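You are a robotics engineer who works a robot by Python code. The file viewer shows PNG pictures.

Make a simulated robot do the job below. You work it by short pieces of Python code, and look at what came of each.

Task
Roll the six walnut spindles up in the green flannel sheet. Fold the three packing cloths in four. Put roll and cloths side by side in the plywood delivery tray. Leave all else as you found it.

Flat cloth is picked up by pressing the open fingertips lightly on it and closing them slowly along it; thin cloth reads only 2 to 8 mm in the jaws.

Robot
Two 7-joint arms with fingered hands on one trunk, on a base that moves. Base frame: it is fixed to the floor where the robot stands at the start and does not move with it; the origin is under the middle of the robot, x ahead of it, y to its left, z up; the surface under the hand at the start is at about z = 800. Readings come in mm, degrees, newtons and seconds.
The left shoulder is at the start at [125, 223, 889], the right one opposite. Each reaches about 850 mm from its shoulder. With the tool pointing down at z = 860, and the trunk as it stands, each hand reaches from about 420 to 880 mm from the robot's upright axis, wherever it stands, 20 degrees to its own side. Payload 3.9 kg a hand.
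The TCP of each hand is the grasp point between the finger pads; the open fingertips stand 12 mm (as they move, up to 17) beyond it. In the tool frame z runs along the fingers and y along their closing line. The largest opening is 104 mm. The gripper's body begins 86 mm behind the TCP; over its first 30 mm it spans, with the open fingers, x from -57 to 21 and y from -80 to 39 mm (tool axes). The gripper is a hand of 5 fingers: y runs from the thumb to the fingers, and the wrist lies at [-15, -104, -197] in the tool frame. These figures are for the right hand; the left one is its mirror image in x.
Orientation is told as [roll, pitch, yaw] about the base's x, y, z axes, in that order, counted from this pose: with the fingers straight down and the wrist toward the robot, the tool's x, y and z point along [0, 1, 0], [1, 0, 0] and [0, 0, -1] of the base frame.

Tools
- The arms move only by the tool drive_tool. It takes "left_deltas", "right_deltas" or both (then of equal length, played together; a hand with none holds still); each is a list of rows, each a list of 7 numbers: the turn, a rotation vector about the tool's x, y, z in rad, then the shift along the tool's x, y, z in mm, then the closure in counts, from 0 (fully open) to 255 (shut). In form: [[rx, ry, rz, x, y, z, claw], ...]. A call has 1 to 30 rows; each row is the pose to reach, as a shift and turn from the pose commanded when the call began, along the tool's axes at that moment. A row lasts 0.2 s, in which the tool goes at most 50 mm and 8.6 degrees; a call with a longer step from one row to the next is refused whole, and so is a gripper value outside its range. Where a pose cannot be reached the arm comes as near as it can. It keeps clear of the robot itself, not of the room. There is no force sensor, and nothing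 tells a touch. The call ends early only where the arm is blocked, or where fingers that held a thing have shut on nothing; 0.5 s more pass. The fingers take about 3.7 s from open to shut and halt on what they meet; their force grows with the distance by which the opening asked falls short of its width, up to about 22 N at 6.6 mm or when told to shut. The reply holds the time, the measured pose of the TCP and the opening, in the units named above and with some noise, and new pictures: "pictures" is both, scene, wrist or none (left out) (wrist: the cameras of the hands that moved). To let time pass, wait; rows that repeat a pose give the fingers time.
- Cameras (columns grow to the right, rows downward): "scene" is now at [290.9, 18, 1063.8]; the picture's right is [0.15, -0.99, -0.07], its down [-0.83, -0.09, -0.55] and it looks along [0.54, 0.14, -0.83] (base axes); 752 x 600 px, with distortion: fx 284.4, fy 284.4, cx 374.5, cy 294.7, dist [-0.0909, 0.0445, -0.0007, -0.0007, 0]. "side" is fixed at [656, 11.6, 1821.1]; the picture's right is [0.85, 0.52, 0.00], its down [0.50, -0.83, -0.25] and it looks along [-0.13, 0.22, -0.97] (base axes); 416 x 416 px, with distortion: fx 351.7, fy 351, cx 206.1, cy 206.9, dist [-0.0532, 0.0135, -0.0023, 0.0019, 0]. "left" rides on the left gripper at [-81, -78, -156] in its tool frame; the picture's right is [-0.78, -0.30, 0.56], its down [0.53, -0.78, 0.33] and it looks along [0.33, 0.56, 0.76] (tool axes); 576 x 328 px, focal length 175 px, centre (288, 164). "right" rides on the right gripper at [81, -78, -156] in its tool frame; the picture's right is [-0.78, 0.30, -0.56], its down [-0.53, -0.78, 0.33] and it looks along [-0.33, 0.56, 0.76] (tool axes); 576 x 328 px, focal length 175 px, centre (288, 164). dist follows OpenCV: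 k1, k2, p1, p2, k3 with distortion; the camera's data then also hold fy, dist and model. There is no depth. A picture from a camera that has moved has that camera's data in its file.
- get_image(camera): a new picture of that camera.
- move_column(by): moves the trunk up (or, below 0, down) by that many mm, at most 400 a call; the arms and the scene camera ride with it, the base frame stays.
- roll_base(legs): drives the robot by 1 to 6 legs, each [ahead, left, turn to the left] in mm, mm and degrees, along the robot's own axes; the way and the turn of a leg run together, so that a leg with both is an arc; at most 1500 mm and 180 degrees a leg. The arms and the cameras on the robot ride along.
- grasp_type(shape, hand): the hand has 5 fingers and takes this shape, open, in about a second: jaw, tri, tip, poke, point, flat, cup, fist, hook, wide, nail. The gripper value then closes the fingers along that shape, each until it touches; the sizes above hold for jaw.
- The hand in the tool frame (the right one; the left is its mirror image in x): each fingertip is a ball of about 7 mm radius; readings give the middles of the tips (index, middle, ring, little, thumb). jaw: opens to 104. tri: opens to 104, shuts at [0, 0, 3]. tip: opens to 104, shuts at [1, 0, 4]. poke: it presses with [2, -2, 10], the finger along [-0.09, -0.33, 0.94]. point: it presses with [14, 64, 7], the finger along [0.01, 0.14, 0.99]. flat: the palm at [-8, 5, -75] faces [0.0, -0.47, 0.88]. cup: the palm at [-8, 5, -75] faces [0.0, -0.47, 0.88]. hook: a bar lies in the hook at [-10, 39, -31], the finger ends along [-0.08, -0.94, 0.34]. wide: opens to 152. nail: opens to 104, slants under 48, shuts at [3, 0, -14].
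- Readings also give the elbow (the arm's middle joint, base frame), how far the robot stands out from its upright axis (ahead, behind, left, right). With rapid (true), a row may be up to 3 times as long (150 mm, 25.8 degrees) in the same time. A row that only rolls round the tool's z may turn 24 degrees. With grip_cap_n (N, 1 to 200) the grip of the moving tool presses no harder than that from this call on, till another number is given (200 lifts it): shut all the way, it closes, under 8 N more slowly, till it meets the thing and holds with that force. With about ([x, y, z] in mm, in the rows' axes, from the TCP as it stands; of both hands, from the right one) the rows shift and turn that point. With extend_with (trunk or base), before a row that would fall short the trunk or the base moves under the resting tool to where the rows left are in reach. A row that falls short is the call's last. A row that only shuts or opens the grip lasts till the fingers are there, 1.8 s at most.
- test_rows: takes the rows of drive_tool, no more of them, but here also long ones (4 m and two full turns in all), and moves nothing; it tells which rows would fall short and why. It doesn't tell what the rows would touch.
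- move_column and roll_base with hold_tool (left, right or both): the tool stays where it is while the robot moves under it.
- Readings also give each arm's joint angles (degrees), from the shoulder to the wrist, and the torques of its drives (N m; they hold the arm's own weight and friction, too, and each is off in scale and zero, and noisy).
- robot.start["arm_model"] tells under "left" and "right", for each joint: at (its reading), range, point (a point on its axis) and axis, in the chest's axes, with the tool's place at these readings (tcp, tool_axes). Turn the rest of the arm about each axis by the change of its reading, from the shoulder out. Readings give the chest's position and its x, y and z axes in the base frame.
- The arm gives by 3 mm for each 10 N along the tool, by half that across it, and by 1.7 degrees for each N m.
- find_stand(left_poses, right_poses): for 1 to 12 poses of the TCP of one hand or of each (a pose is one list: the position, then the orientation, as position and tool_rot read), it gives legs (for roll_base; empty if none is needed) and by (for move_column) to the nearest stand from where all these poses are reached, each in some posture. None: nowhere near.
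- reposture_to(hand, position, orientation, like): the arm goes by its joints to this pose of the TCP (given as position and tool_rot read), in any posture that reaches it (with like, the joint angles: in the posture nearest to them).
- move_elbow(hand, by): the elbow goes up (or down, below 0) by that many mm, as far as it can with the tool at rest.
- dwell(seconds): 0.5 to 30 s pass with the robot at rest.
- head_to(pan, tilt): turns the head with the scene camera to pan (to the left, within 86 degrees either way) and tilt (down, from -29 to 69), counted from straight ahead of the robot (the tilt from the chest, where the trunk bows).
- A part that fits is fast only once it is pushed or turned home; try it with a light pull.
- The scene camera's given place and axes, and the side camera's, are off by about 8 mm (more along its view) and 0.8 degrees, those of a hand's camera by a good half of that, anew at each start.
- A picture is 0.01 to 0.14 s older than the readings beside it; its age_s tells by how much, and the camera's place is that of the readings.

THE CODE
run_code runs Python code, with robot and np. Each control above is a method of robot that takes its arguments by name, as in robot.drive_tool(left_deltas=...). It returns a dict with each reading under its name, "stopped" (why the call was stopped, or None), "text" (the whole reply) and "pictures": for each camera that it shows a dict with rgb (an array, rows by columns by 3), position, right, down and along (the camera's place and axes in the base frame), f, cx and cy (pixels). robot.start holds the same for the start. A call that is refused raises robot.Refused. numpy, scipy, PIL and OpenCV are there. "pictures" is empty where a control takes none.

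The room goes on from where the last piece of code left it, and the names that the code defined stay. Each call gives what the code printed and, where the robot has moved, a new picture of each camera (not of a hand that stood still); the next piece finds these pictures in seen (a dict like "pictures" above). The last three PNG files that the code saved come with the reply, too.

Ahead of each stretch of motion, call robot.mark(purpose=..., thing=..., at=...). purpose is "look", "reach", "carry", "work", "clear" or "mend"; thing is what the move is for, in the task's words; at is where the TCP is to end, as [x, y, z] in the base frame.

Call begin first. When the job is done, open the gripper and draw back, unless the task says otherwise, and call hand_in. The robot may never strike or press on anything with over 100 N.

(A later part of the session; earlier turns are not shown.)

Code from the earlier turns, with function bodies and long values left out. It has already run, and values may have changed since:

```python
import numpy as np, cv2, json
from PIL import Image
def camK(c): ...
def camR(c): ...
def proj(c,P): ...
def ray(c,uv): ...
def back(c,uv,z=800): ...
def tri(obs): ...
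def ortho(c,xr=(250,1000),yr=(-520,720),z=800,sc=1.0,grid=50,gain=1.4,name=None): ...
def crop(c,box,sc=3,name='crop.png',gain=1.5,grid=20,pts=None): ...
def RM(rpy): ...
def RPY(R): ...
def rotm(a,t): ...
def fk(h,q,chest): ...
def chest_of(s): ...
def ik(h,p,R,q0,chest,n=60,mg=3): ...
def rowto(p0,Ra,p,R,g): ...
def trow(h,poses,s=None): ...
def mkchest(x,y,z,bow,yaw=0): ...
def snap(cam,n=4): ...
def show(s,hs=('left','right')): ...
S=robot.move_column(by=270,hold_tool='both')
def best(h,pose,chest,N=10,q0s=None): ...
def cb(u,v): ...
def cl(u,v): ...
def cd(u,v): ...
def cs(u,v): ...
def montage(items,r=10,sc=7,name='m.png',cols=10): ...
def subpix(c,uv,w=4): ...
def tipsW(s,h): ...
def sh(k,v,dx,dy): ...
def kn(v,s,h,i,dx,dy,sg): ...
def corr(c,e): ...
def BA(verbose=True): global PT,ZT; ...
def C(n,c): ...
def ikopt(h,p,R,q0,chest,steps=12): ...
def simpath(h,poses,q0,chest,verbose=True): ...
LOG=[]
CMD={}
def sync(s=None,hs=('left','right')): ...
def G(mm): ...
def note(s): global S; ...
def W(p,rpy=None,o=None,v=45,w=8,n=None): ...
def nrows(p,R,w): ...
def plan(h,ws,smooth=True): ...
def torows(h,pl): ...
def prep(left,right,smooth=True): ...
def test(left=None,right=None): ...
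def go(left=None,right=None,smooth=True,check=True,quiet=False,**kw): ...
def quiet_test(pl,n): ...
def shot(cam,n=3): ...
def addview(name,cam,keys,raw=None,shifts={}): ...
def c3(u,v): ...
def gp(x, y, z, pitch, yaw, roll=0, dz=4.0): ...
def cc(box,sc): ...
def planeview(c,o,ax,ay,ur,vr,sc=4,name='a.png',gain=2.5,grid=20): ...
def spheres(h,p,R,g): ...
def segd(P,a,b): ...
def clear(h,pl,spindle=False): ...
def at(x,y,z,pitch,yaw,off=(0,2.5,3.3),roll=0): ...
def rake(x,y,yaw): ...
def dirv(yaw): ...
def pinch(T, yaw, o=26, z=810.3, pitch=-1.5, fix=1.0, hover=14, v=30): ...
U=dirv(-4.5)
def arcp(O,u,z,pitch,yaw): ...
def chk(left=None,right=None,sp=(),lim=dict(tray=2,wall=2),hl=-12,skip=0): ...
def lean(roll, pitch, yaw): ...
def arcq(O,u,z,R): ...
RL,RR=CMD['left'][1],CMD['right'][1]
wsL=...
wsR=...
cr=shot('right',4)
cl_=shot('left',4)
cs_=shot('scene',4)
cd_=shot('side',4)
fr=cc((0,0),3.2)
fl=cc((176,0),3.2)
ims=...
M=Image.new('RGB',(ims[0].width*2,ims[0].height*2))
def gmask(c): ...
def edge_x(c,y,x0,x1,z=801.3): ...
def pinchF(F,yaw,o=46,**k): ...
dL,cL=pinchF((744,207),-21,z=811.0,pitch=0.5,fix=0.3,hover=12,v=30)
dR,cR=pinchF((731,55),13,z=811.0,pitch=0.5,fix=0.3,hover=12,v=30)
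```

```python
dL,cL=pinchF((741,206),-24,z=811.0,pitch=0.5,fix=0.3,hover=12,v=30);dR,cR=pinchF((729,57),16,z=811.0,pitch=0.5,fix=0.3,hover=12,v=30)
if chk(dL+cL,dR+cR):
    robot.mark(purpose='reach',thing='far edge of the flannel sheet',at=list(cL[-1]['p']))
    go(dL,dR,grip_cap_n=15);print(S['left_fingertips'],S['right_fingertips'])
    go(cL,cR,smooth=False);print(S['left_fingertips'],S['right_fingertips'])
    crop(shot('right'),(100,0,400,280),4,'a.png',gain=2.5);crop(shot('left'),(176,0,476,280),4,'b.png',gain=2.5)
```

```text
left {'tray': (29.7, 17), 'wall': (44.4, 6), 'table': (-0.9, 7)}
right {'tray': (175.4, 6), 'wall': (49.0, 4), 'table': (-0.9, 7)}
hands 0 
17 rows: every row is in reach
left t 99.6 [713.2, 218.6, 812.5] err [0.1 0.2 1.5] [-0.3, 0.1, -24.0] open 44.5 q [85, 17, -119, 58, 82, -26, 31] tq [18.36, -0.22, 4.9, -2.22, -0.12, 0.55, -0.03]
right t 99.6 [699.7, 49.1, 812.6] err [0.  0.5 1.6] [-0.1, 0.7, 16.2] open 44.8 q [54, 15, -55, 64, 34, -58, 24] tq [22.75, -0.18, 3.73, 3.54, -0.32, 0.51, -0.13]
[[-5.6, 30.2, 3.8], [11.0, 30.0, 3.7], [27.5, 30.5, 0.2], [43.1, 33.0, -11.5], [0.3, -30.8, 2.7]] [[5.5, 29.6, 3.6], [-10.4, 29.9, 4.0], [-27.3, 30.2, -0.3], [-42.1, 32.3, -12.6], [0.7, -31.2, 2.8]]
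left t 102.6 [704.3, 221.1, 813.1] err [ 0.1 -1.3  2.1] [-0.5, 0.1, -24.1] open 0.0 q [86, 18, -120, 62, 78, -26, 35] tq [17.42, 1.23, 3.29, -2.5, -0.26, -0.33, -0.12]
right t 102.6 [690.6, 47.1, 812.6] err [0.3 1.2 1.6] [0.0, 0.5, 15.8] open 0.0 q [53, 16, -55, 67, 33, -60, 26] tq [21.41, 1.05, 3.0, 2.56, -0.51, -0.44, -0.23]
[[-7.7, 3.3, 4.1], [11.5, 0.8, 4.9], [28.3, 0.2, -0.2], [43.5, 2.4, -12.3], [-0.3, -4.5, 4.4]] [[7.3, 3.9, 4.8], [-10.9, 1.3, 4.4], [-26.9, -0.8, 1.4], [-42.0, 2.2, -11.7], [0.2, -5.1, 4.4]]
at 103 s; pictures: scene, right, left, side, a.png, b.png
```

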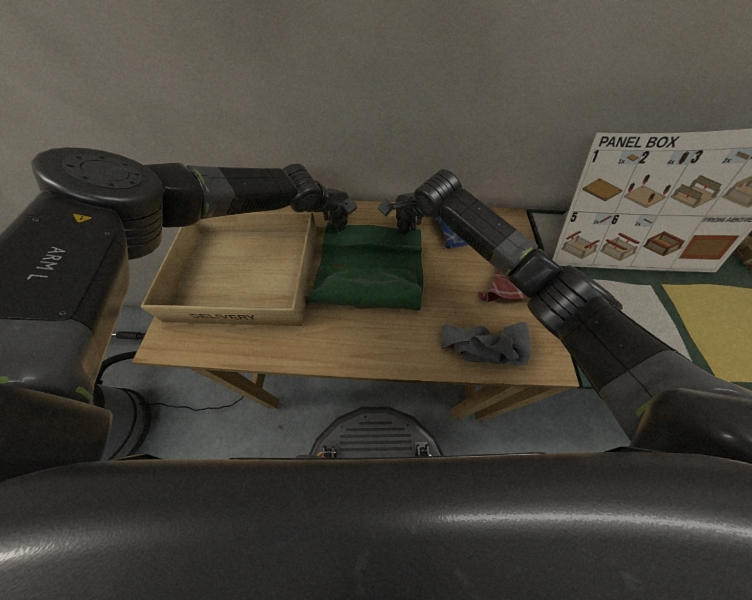

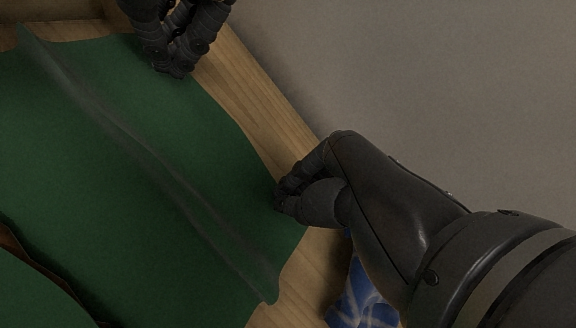

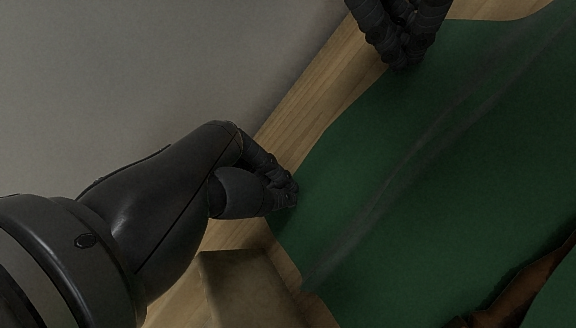

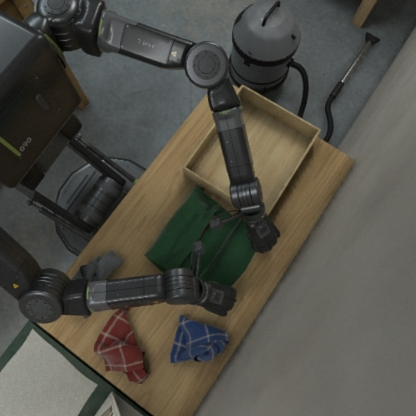

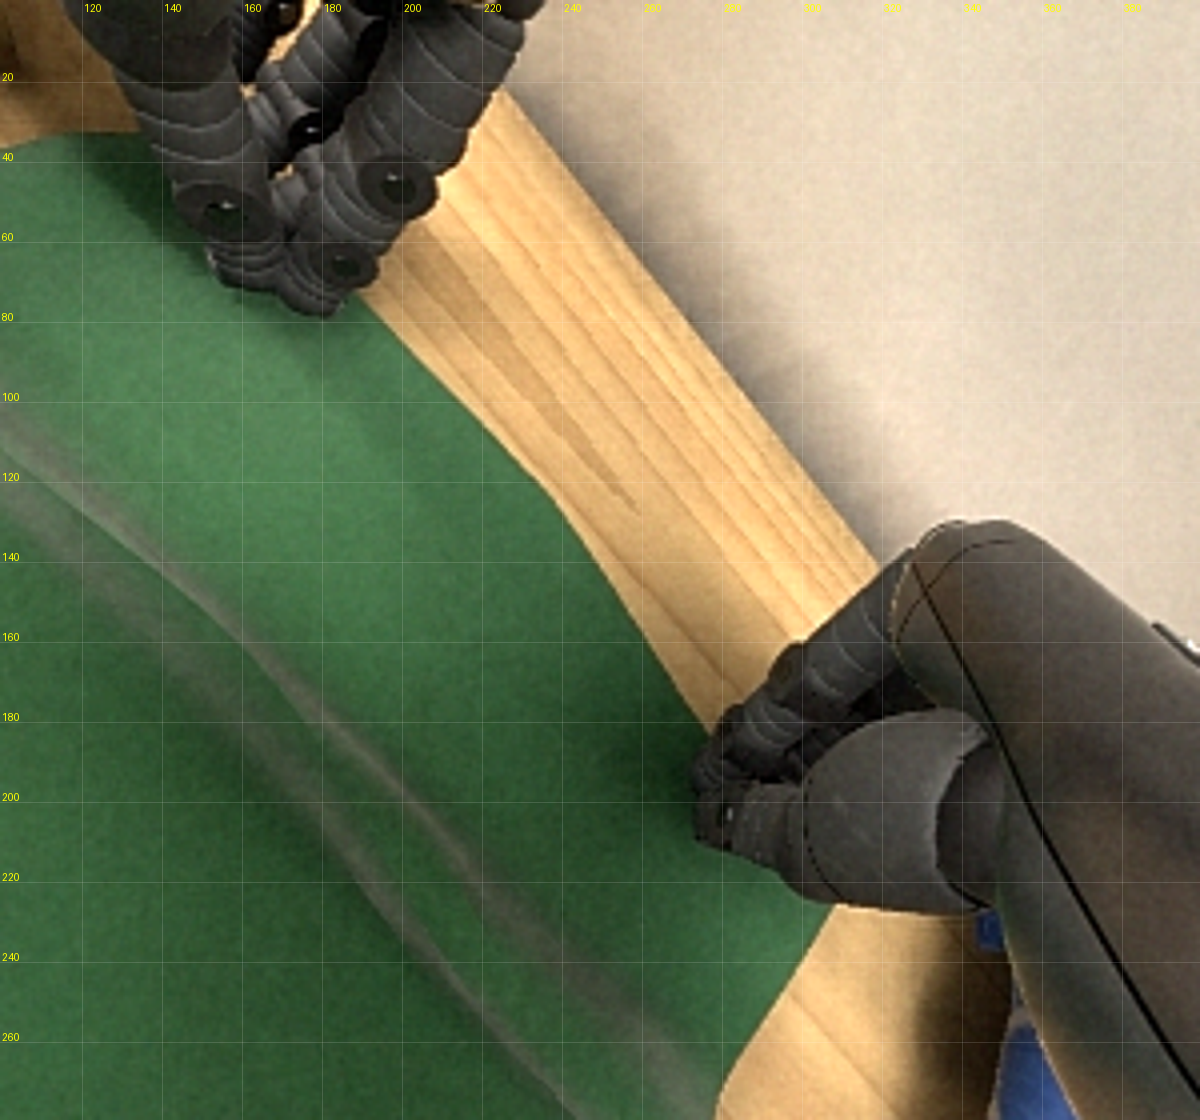

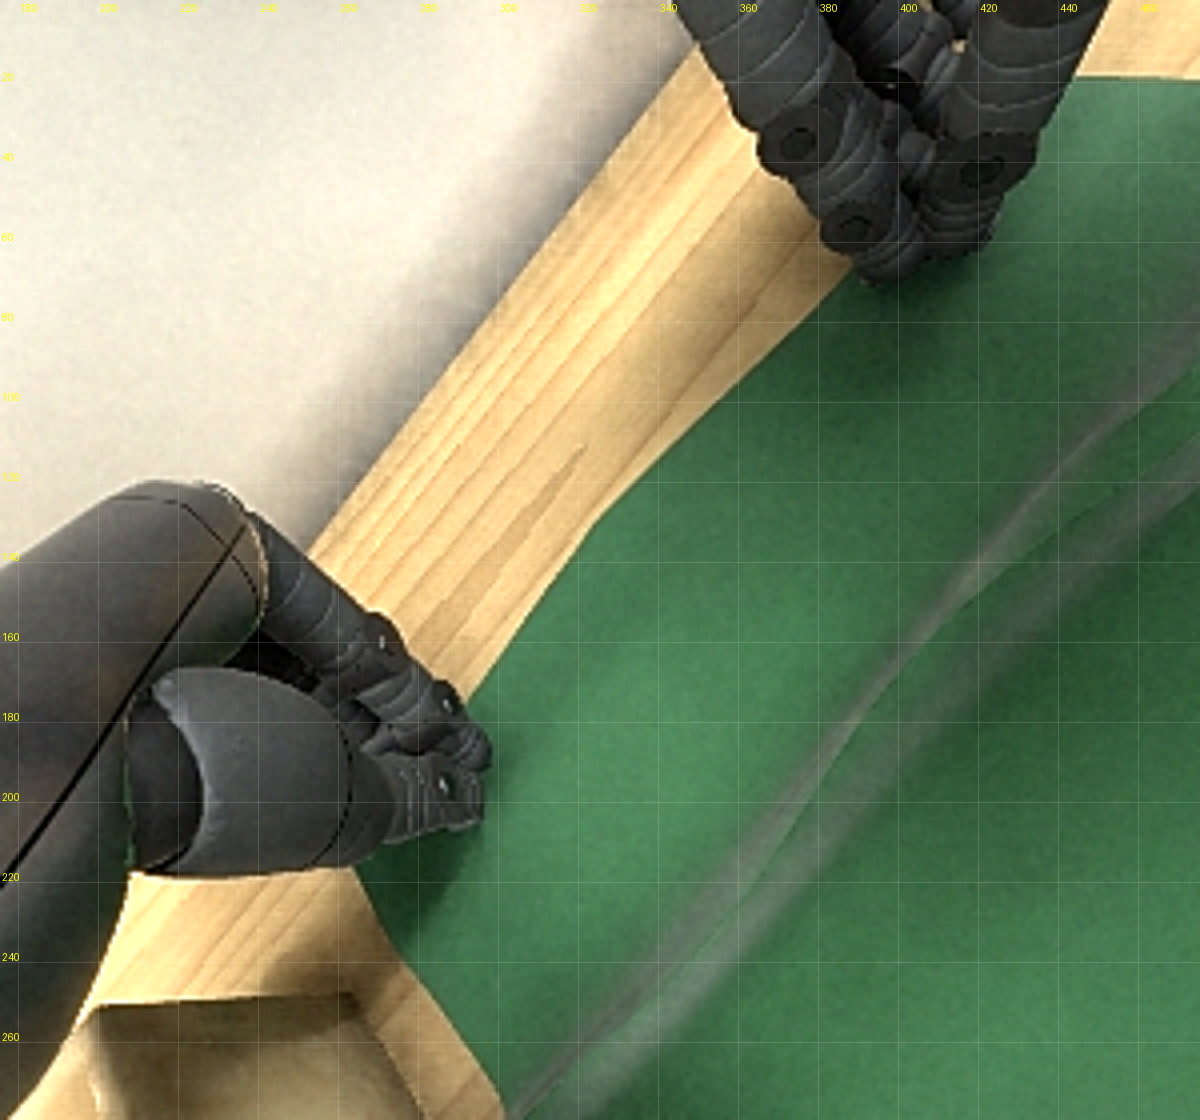

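```python
def repinch(F,yaw):
    d,c=pinchF(F,yaw,z=810.3,pitch=-2.2,fix=0.4)
    up=W(d[1]['p']+[0,0,0.8],[0,2,yaw],o=46,n=10)
    return [up,dict(d[1],n=2)],c
dL,cL=repinch((740,206),-24);dR,cR=repinch((728,57),16)
if chk(dL+cL,dR+cR):
    robot.mark(purpose='mend',thing='far edge of the flannel sheet',at=list(cL[-1]['p']))
    go(dL,dR,grip_cap_n=15,smooth=False)
    for h in('left','right'):print(S[h+'_fingertips'],(tipsW(S,h)[:,2]-7).round(1))
    crop(shot('right'),(0,0,400,328),3,'a.png',gain=2.5);crop(shot('left'),(176,0,576,328),3,'b.png',gain=2.5)
```

```text
left {'tray': (27.8, 23), 'wall': (44.4, 10), 'table': (-1.6, 10)}
right {'tray': (175.0, 12), 'wall': (49.1, 10), 'table': (-1.6, 10)}
hands -3 
23 rows: every row is in reach
left t 105.5 [711.4, 218.6, 812.8] err [-0.7  0.2  2.5] [0.0, -2.1, -24.1] open 44.5 q [86, 17, -122, 60, 76, -23, 38] tq [17.28, -0.65, 4.54, -2.09, -0.14, 0.53, -0.03]
right t 105.5 [697.6, 48.3, 812.3] err [-1.1 -0.3  2. ] [-0.1, -1.7, 16.1] open 44.6 q [53, 16, -55, 66, 32, -57, 26] tq [22.34, -0.34, 3.47, 3.84, -0.29, 0.66, -0.15]
[[-5.8, 31.3, 4.1], [11.1, 30.2, 4.0], [27.8, 29.2, -0.2], [42.8, 29.6, -12.3], [-0.1, -27.3, 3.1]] [802.8 802.9 807.1 819.2 801.7]
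[[6.8, 30.6, 4.5], [-11.2, 30.2, 4.1], [-27.4, 29.1, -0.2], [-41.8, 29.7, -12.0], [0.4, -27.3, 3.0]] [801.7 802.1 806.4 818.2 801.5]
at 106 s; pictures: scene, right, left, side, a.png, b.png
```

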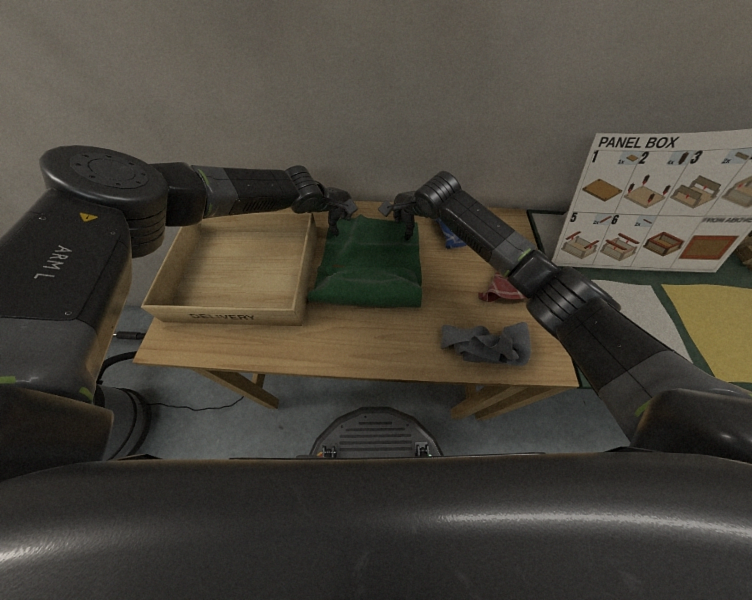

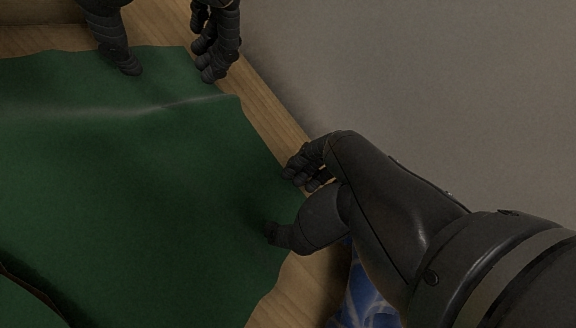

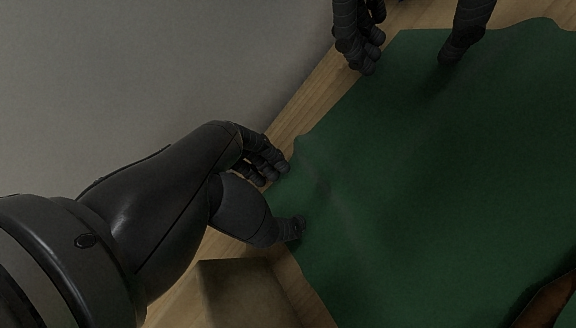

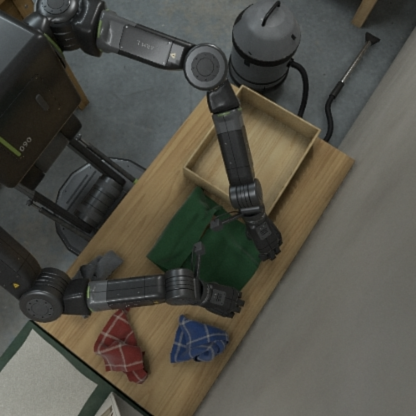

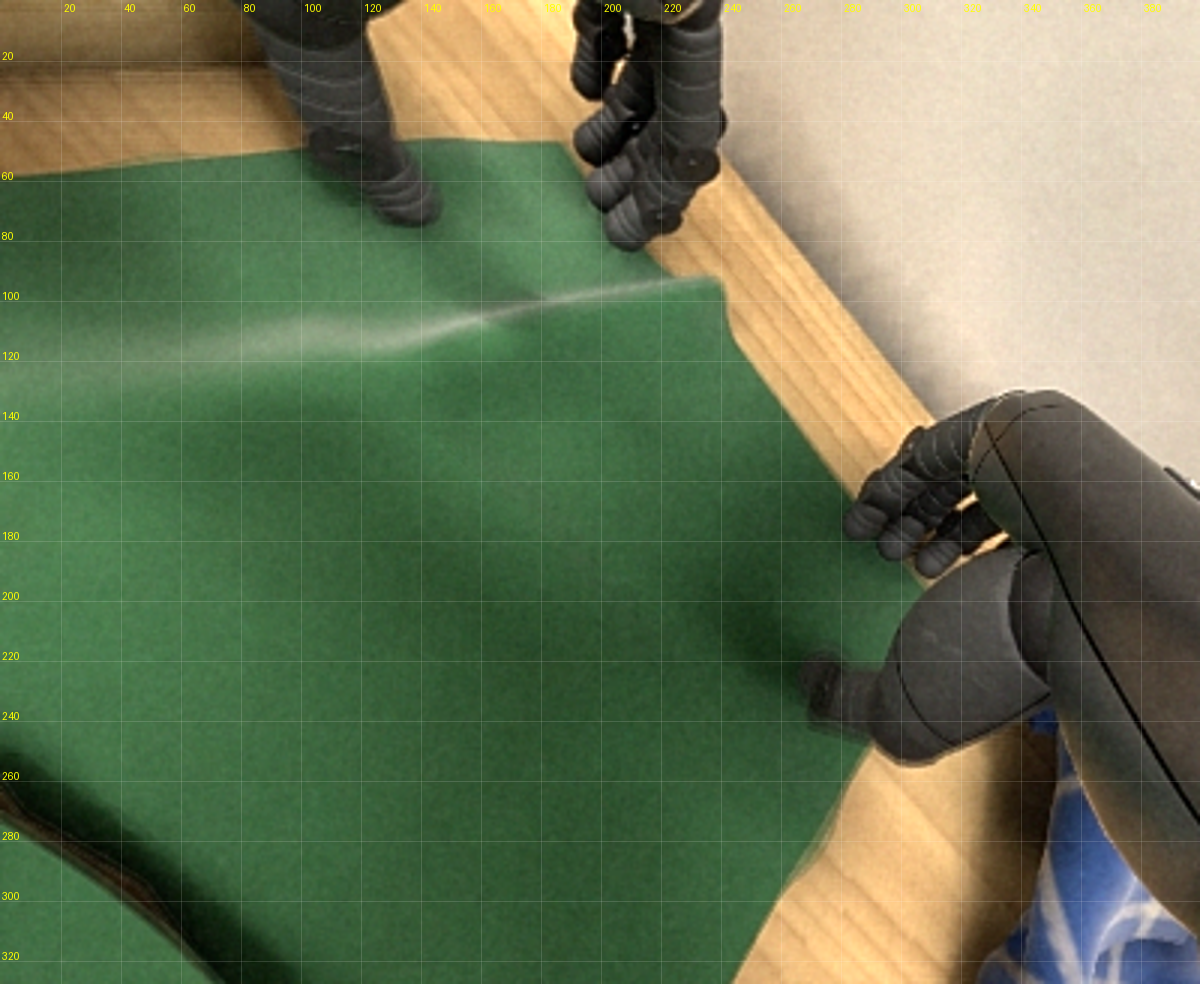

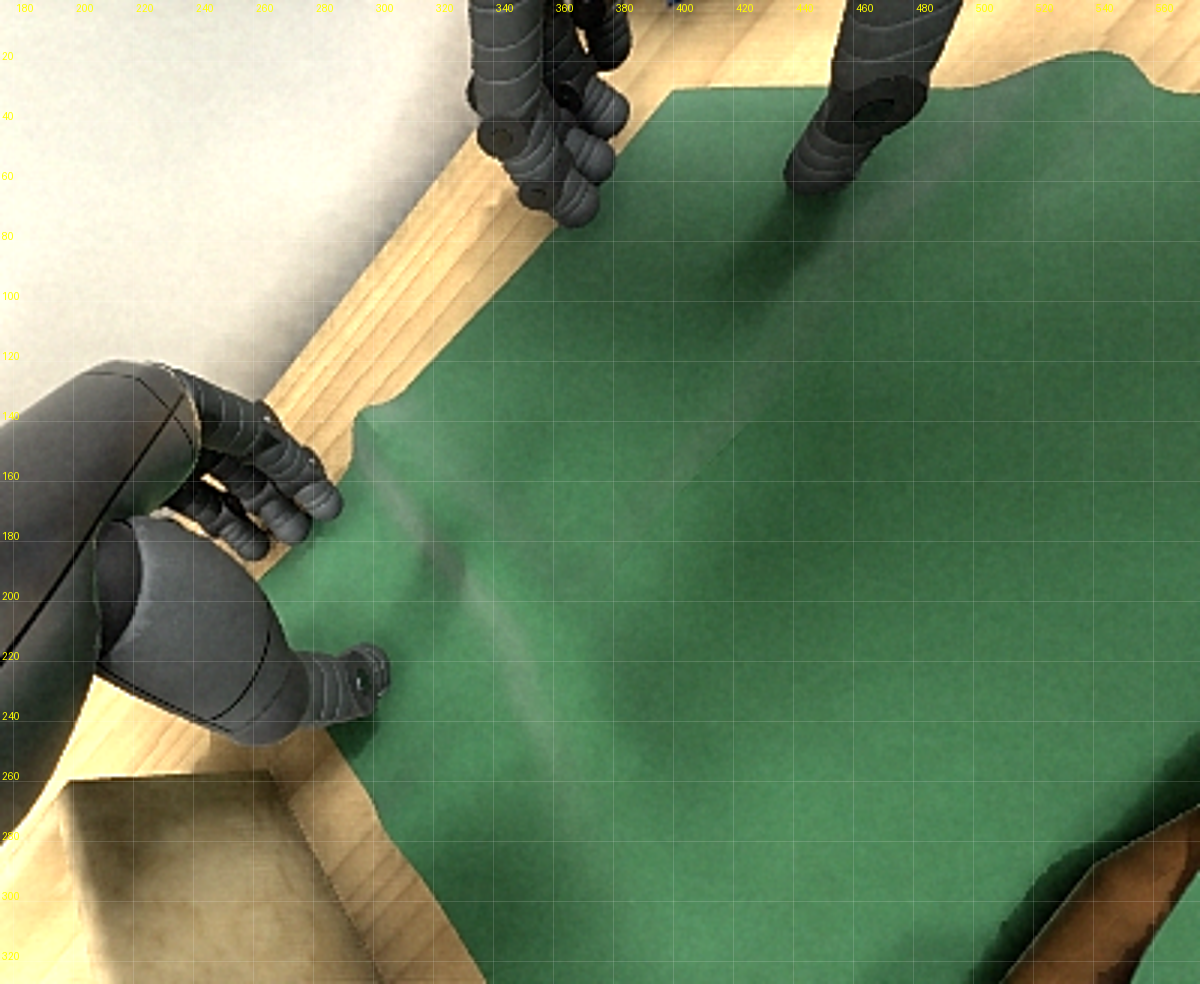

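```python
_,cL=pinchF((740,206),-24,z=809.8,pitch=-1.5,fix=0.45);_,cR=pinchF((728,57),16,z=809.9,pitch=-1.8,fix=0.45)
go(cL,cR,smooth=False)
for h in('left','right'):print(S[h+'_fingertips'],(tipsW(S,h)[:,2]-7).round(1))
crop(shot('right'),(0,0,400,328),3,'a.png',gain=2.5);crop(shot('left'),(176,0,576,328),3,'b.png',gain=2.5)
```

```text
STOPPED stopped in row 2 (left hand): the held thing left the tool; the commanded pose is now the measured one
t: 108.3
left_position: [712.4, 217.9, 813.3]
left_tool_rot: [-0.3, -1.5, -24.1]
left_opening: 37.6
left_shape: jaw
left_fingertips: [[-5.7, 25.1, 4.2], [10.7, 25.9, 3.9], [27.9, 25.9, 0.9], [43.0, 28.4, -12.0], [-0.6, -30.1, 4.6]]
left_joint angles: [86.4, 17.2, -121.6, 60.1, 78.1, -23.8, 36.4]
left_joint torques: [19.2, 0.62, 4.69, -1.69, -0.27, 0.42, 0.06]
left_elbow: [404.0, 432.0, 1160.0]
right_position: [698.7, 48.6, 812.8]
right_tool_rot: [0.0, -1.5, 16.1]
right_opening: 36.0
right_shape: jaw
right_fingertips: [[5.9, 24.7, 3.9], [-11.1, 26.4, 3.6], [-28.6, 24.6, 0.0], [-43.0, 27.4, -11.7], [0.5, -28.3, 2.5]]
right_joint angles: [52.9, 16.1, -55.0, 66.5, 31.8, -57.0, 26.2]
right_joint torques: [22.55, 0.62, 4.14, 4.8, -0.24, 0.25, -0.07]
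right_elbow: [347.0, -170.0, 1009.0]
left joints allow a turn about the tool's z of: [0.0, 0.0]
right joints allow a turn about the tool's z of: [80.0, -60.0]
trunk travel left (down, up): [-313.0, 78.0]
robot x, y, heading: [73.8, 125.0, -0.0]
stands out: [710.0, 360.0, 380.0, 380.0]
chest position: [51.8, 127.7, 1198.7]
chest axes: [[0.9997, 0.0016, -0.0259], [-0.0016, 1.0, -0.0001], [0.0259, 0.0001, 0.9997]]
head pan, tilt: [0.0, 58.0]
stopped in row 2 (left hand): the held thing left the tool; the commanded pose is now the measured one
[[-5.7, 25.1, 4.2], [10.7, 25.9, 3.9], [27.9, 25.9, 0.9], [43.0, 28.4, -12.0], [-0.6, -30.1, 4.6]] [802.8 803.  805.9 818.8 800.9]
[[5.9, 24.7, 3.9], [-11.1, 26.4, 3.6], [-28.6, 24.6, 0.0], [-43.0, 27.4, -11.7], [0.5, -28.3, 2.5]] [802.5 802.9 806.4 818.2 802.6]
at 109 s; pictures: scene, right, left, side, a.png, b.png
```

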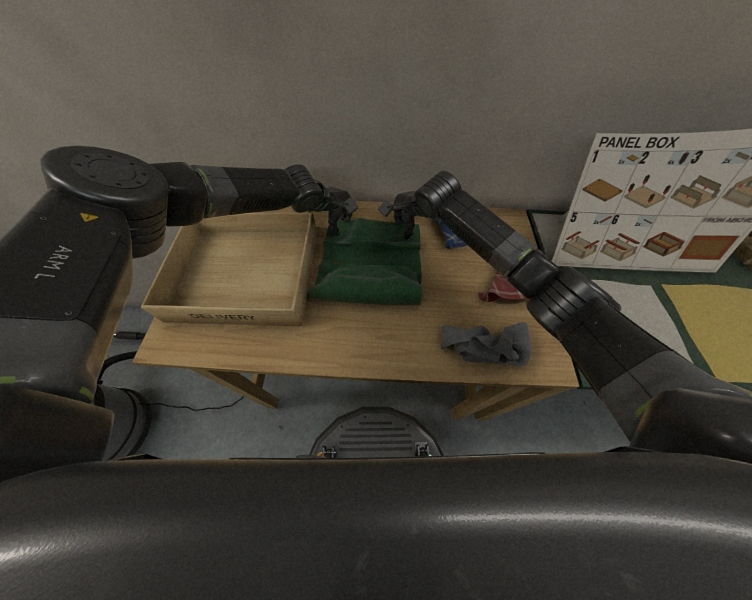

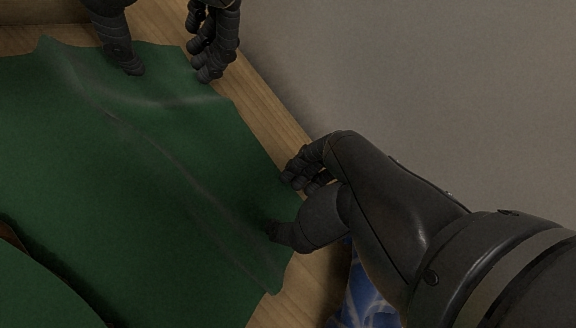

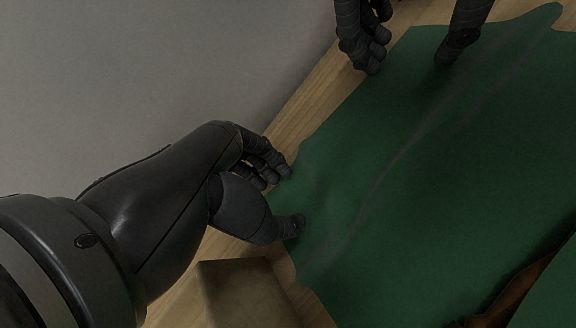

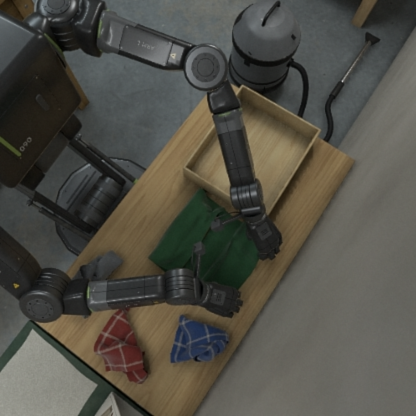

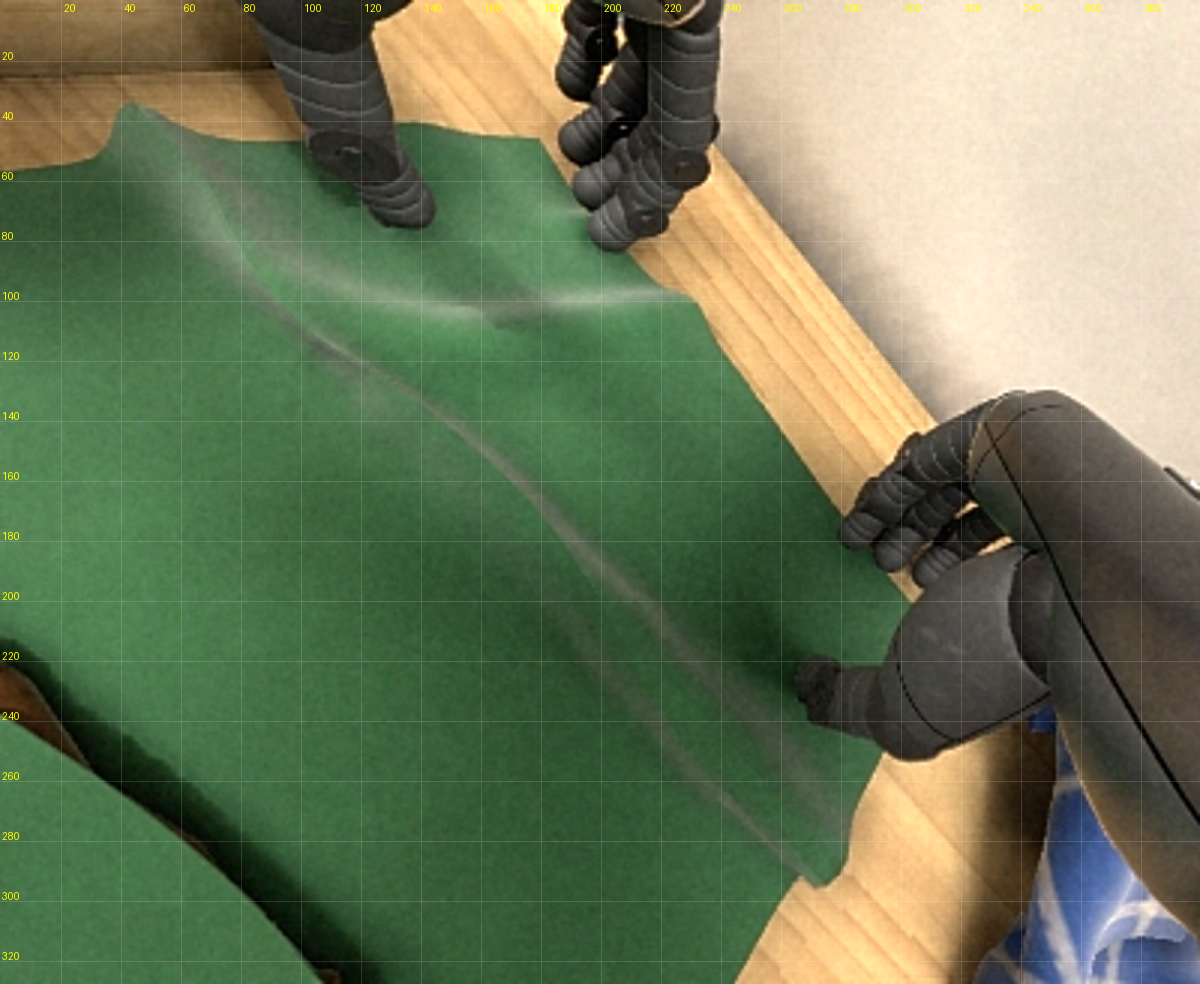

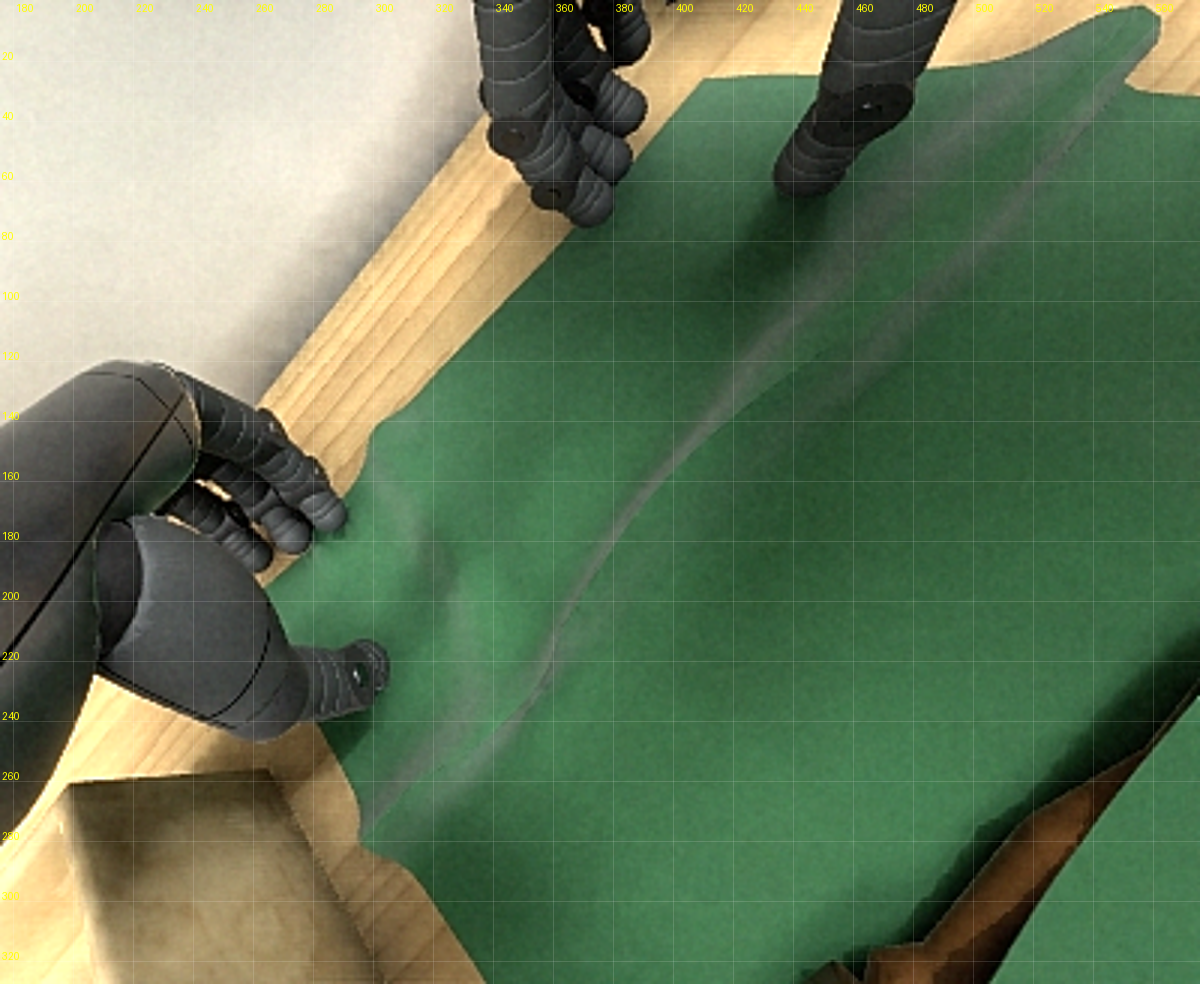

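```python
sync()
def closefrom(h,o0,z,pitch,yaw,fix=0.5):
    p0=CMD[h][0].copy();p0[2]=z;d=dirv(yaw);rp=[0,pitch,yaw];n=int(np.ceil(o0/5.3))
    cl=[W(p0,rp,o=o0,n=2)]
    for i in range(1,n+1):
        oi=o0*(1-i/n);cl.append(W(p0+d*(o0-oi)/2*(2*fix-1),rp,o=oi,n=1))
    cl.append(W(cl[-1]['p']+d*1.5*(2*fix-1),rp,o=0,n=2));return cl
CMD['left'][2]=CMD['right'][2]=G(36)
cL=closefrom('left',36,811.0,0.0,-24,0.35);cR=closefrom('right',36,811.0,-0.2,16,0.35)
go(cL,cR,smooth=False,grip_cap_n=15)
for h in('left','right'):print(S[h+'_fingertips'],(tipsW(S,h)[:,2]-7).round(1))
crop(shot('right'),(0,0,400,328),3,'a.png',gain=2.5);crop(shot('left'),(176,0,576,328),3,'b.png',gain=2.5)
crop(shot('scene'),(290,200,450,330),7,'c.png',gain=2.5)
```

```text
left t 145.6 [706.6, 220.1, 812.4] err [-0.5 -0.2  1.4] [0.0, -0.2, -24.1] open 36.2 q [86, 18, -121, 61, 79, -25, 36] tq [17.39, 0.1, 4.18, -2.13, -0.15, 0.26, -0.06]
right t 145.6 [692.9, 47.1, 811.2] err [-0.2  0.1  0.2] [0.2, -0.5, 16.0] open 2.2 q [53, 16, -55, 67, 32, -58, 26] tq [22.78, -0.13, 3.63, 4.0, -0.29, 0.28, -0.15]
[[-5.7, 25.1, 4.2], [11.0, 25.3, 3.0], [27.9, 25.9, 0.9], [43.0, 28.4, -12.0], [0.6, -24.8, 2.8]] [801.3 802.5 804.6 817.5 802.5]
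[[6.1, 6.9, 3.7], [-11.4, 6.5, 3.2], [-28.0, 3.3, 0.9], [-43.2, 5.8, -11.6], [0.6, -4.2, 1.6]] [800.6 801.  803.2 815.7 802.6]
at 146 s; pictures: scene, right, left, side, a.png, b.png, c.png
```

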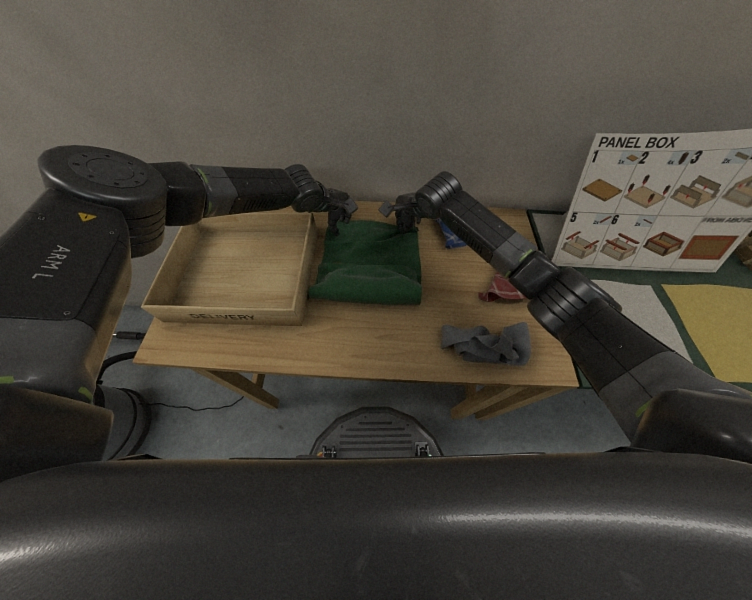

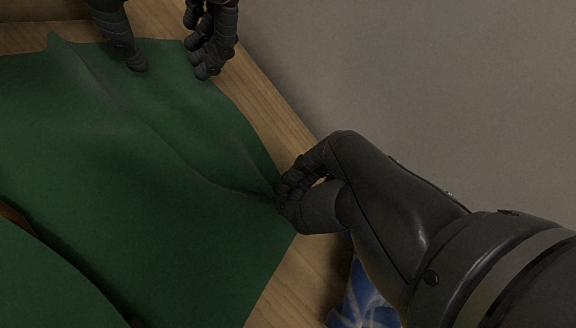

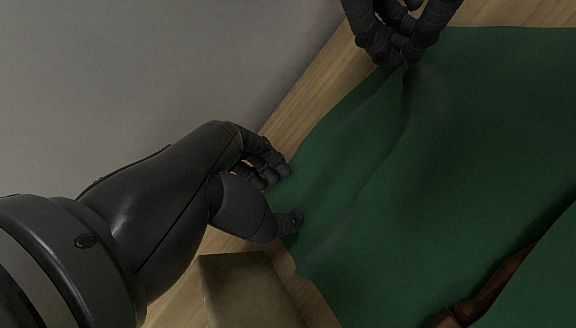

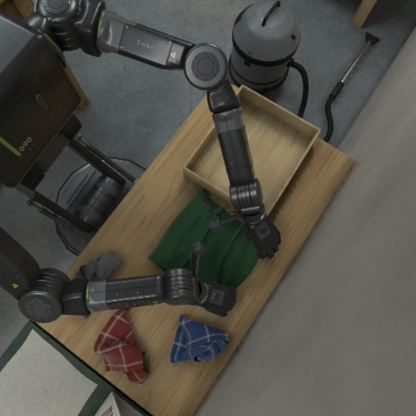

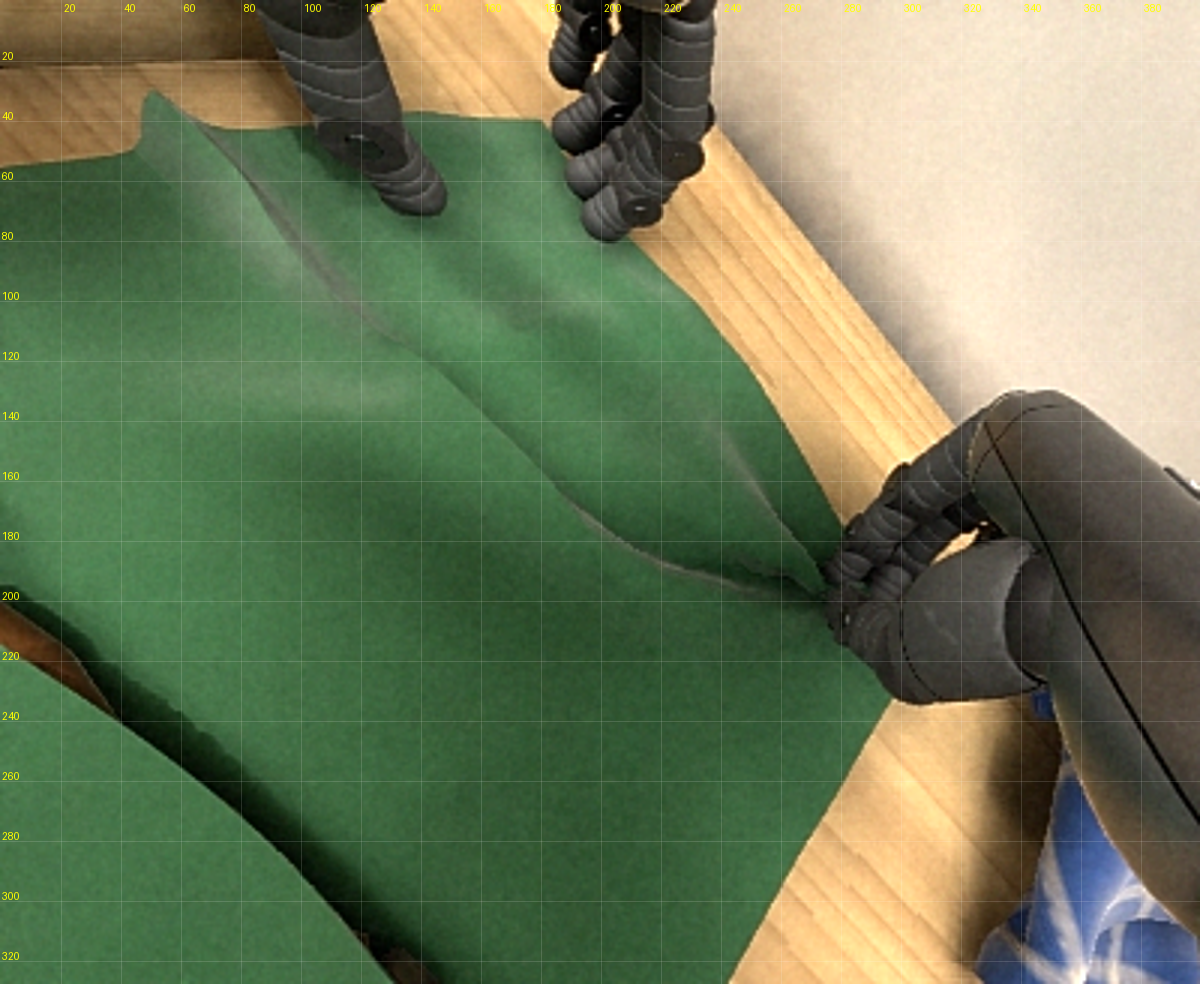

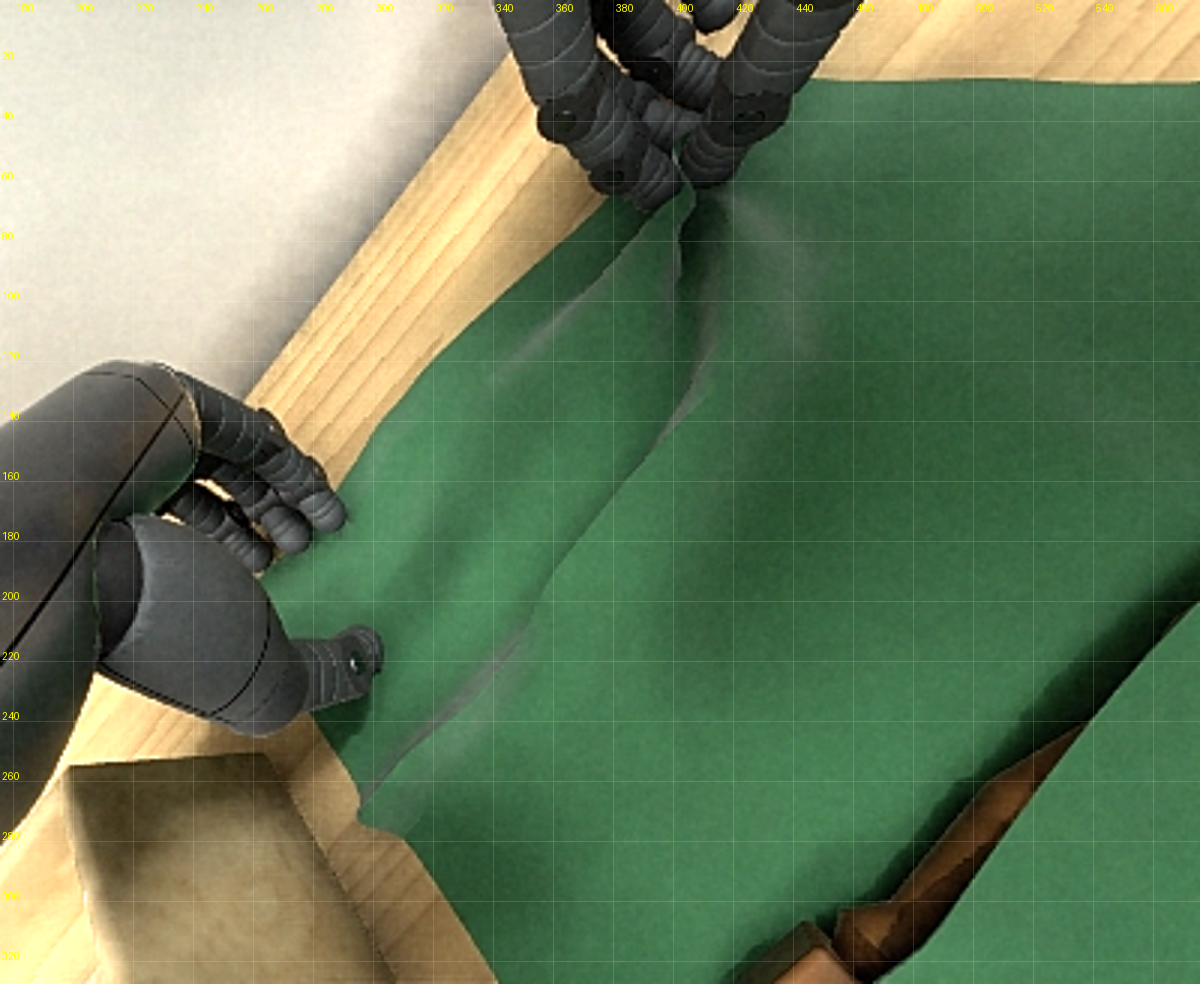

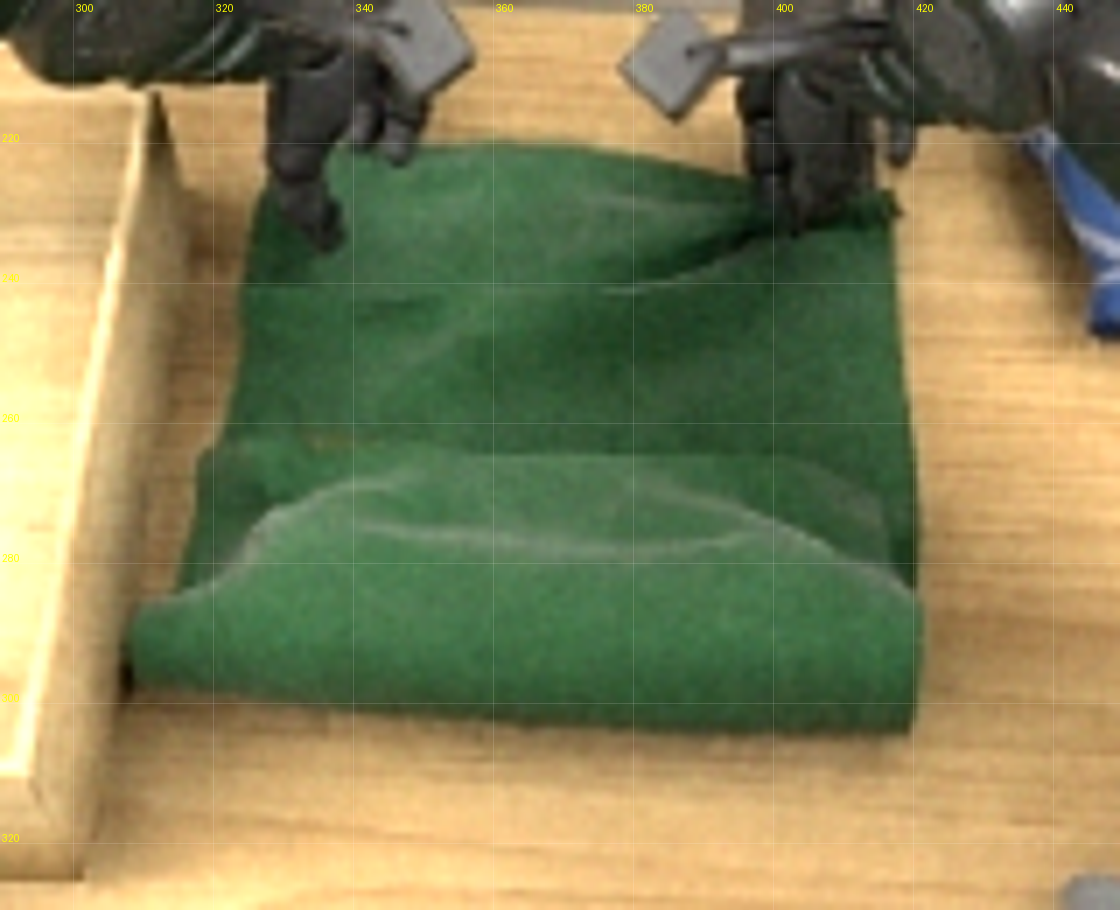

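```python
print(S['text'])
print([ (l['t'],l['left_opening'],l['right_opening']) for l in LOG[-8:]])
cr=shot('right',5);cl_=shot('left',5)
p,R,_=CMD['left'];a=planeview(cr,p,R[:,1],R[:,2],(-60,60),(-50,40),6,None)
p,R,_=CMD['right'];b=planeview(cl_,p,R[:,1],R[:,2],(-60,60),(-50,40),6,None)
M=Image.new('RGB',(a.width*2,a.height));M.paste(a,(0,0));M.paste(b,(a.width,0));M.save('a.png')
r=robot.get_image(camera='left');print(r['t'],r.get('left_opening'))
```

```text
t: 145.6
left_position: [706.6, 220.1, 812.4]
left_tool_rot: [0.0, -0.2, -24.1]
left_opening: 36.2
left_shape: jaw
left_fingertips: [[-5.7, 25.1, 4.2], [11.0, 25.3, 3.0], [27.9, 25.9, 0.9], [43.0, 28.4, -12.0], [0.6, -24.8, 2.8]]
left_joint angles: [86.5, 17.5, -121.4, 60.7, 78.9, -25.2, 35.6]
left_joint torques: [17.39, 0.1, 4.18, -2.13, -0.15, 0.26, -0.06]
left_elbow: [404.0, 433.0, 1161.0]
right_position: [692.9, 47.1, 811.2]
right_tool_rot: [0.2, -0.5, 16.0]
right_opening: 2.2
right_shape: jaw
right_fingertips: [[6.1, 6.9, 3.7], [-11.4, 6.5, 3.2], [-28.0, 3.3, 0.9], [-43.2, 5.8, -11.6], [0.6, -4.2, 1.6]]
right_joint angles: [52.7, 16.4, -54.8, 67.1, 32.3, -58.1, 26.1]
right_joint torques: [22.78, -0.13, 3.63, 4.0, -0.29, 0.28, -0.15]
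right_elbow: [346.0, -172.0, 1008.0]
left joints allow a turn about the tool's z of: [0.0, 0.0]
right joints allow a turn about the tool's z of: [80.0, -60.0]
trunk travel left (down, up): [-313.0, 78.0]
robot x, y, heading: [73.7, 125.0, -0.0]
stands out: [700.0, 360.0, 390.0, 380.0]
chest position: [50.9, 127.7, 1198.7]
chest axes: [[0.9997, 0.0016, -0.0252], [-0.0016, 1.0, -0.0001], [0.0252, 0.0001, 0.9997]]
head pan, tilt: [0.0, 58.0]
[(92.5, 6.8, 9.9), (95.3, 3.2, 6.7), (97.9, 44.5, 44.1), (99.6, 44.5, 44.8), (102.6, 0.0, 0.0), (105.5, 44.5, 44.6), (108.3, 37.6, 36.0), (145.6, 36.2, 2.2)]
Traceback (most recent call last):
  File "code52", line 8, in <module>
    r=robot.get_image(camera='left');print(r['t'],r.get('left_opening'))
                                           ~^^^^^
KeyError: 't'
at 146 s; pictures: a.png
```

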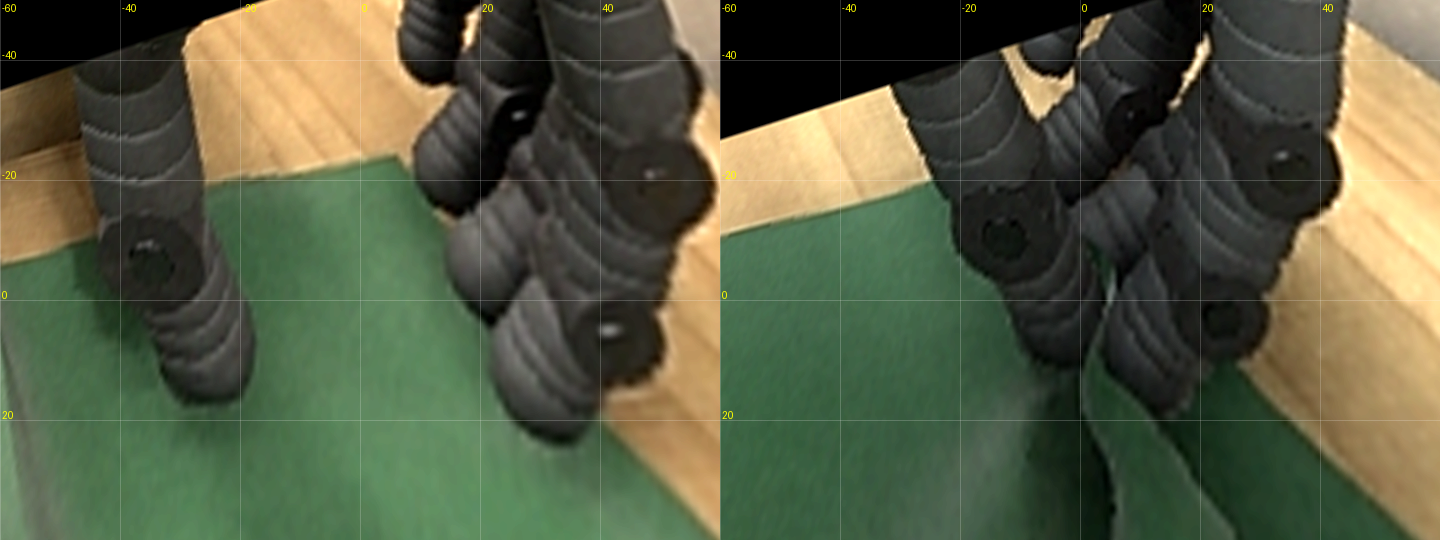

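```python
CMD['left'][2]=G(36)
cL=closefrom('left',36,811.2,-0.2,-24,0.45)[1:]
go(cL,None,smooth=False,grip_cap_n=200)
for h in('left',):print(S[h+'_fingertips'],(tipsW(S,h)[:,2]-7).round(1))
cr=shot('right',4)
crop(cr,(0,0,400,328),3,'a.png',gain=2.5);crop(shot('left'),(176,0,576,328),3,'b.png',gain=2.5)
p,R,_=CMD['left'];a=planeview(cr,p,R[:,1],R[:,2],(-60,60),(-50,40),6,'c.png')
```

```text
left t 176.5 [705.3, 220.8, 812.1] err [ 0.  -0.3  0.9] [-0.1, -0.2, -24.0] open 37.8 q [87, 18, -122, 61, 78, -25, 37] tq [18.0, 0.35, 4.4, -1.97, -0.25, 0.35, -0.01]
[[-5.7, 25.1, 4.2], [11.0, 25.3, 3.0], [27.9, 25.9, 0.9], [43.0, 28.4, -12.0], [-0.6, -26.0, 2.3]] [801.  802.2 804.2 817.1 802.7]
at 177 s; pictures: scene, side, a.png, b.png, c.png
```

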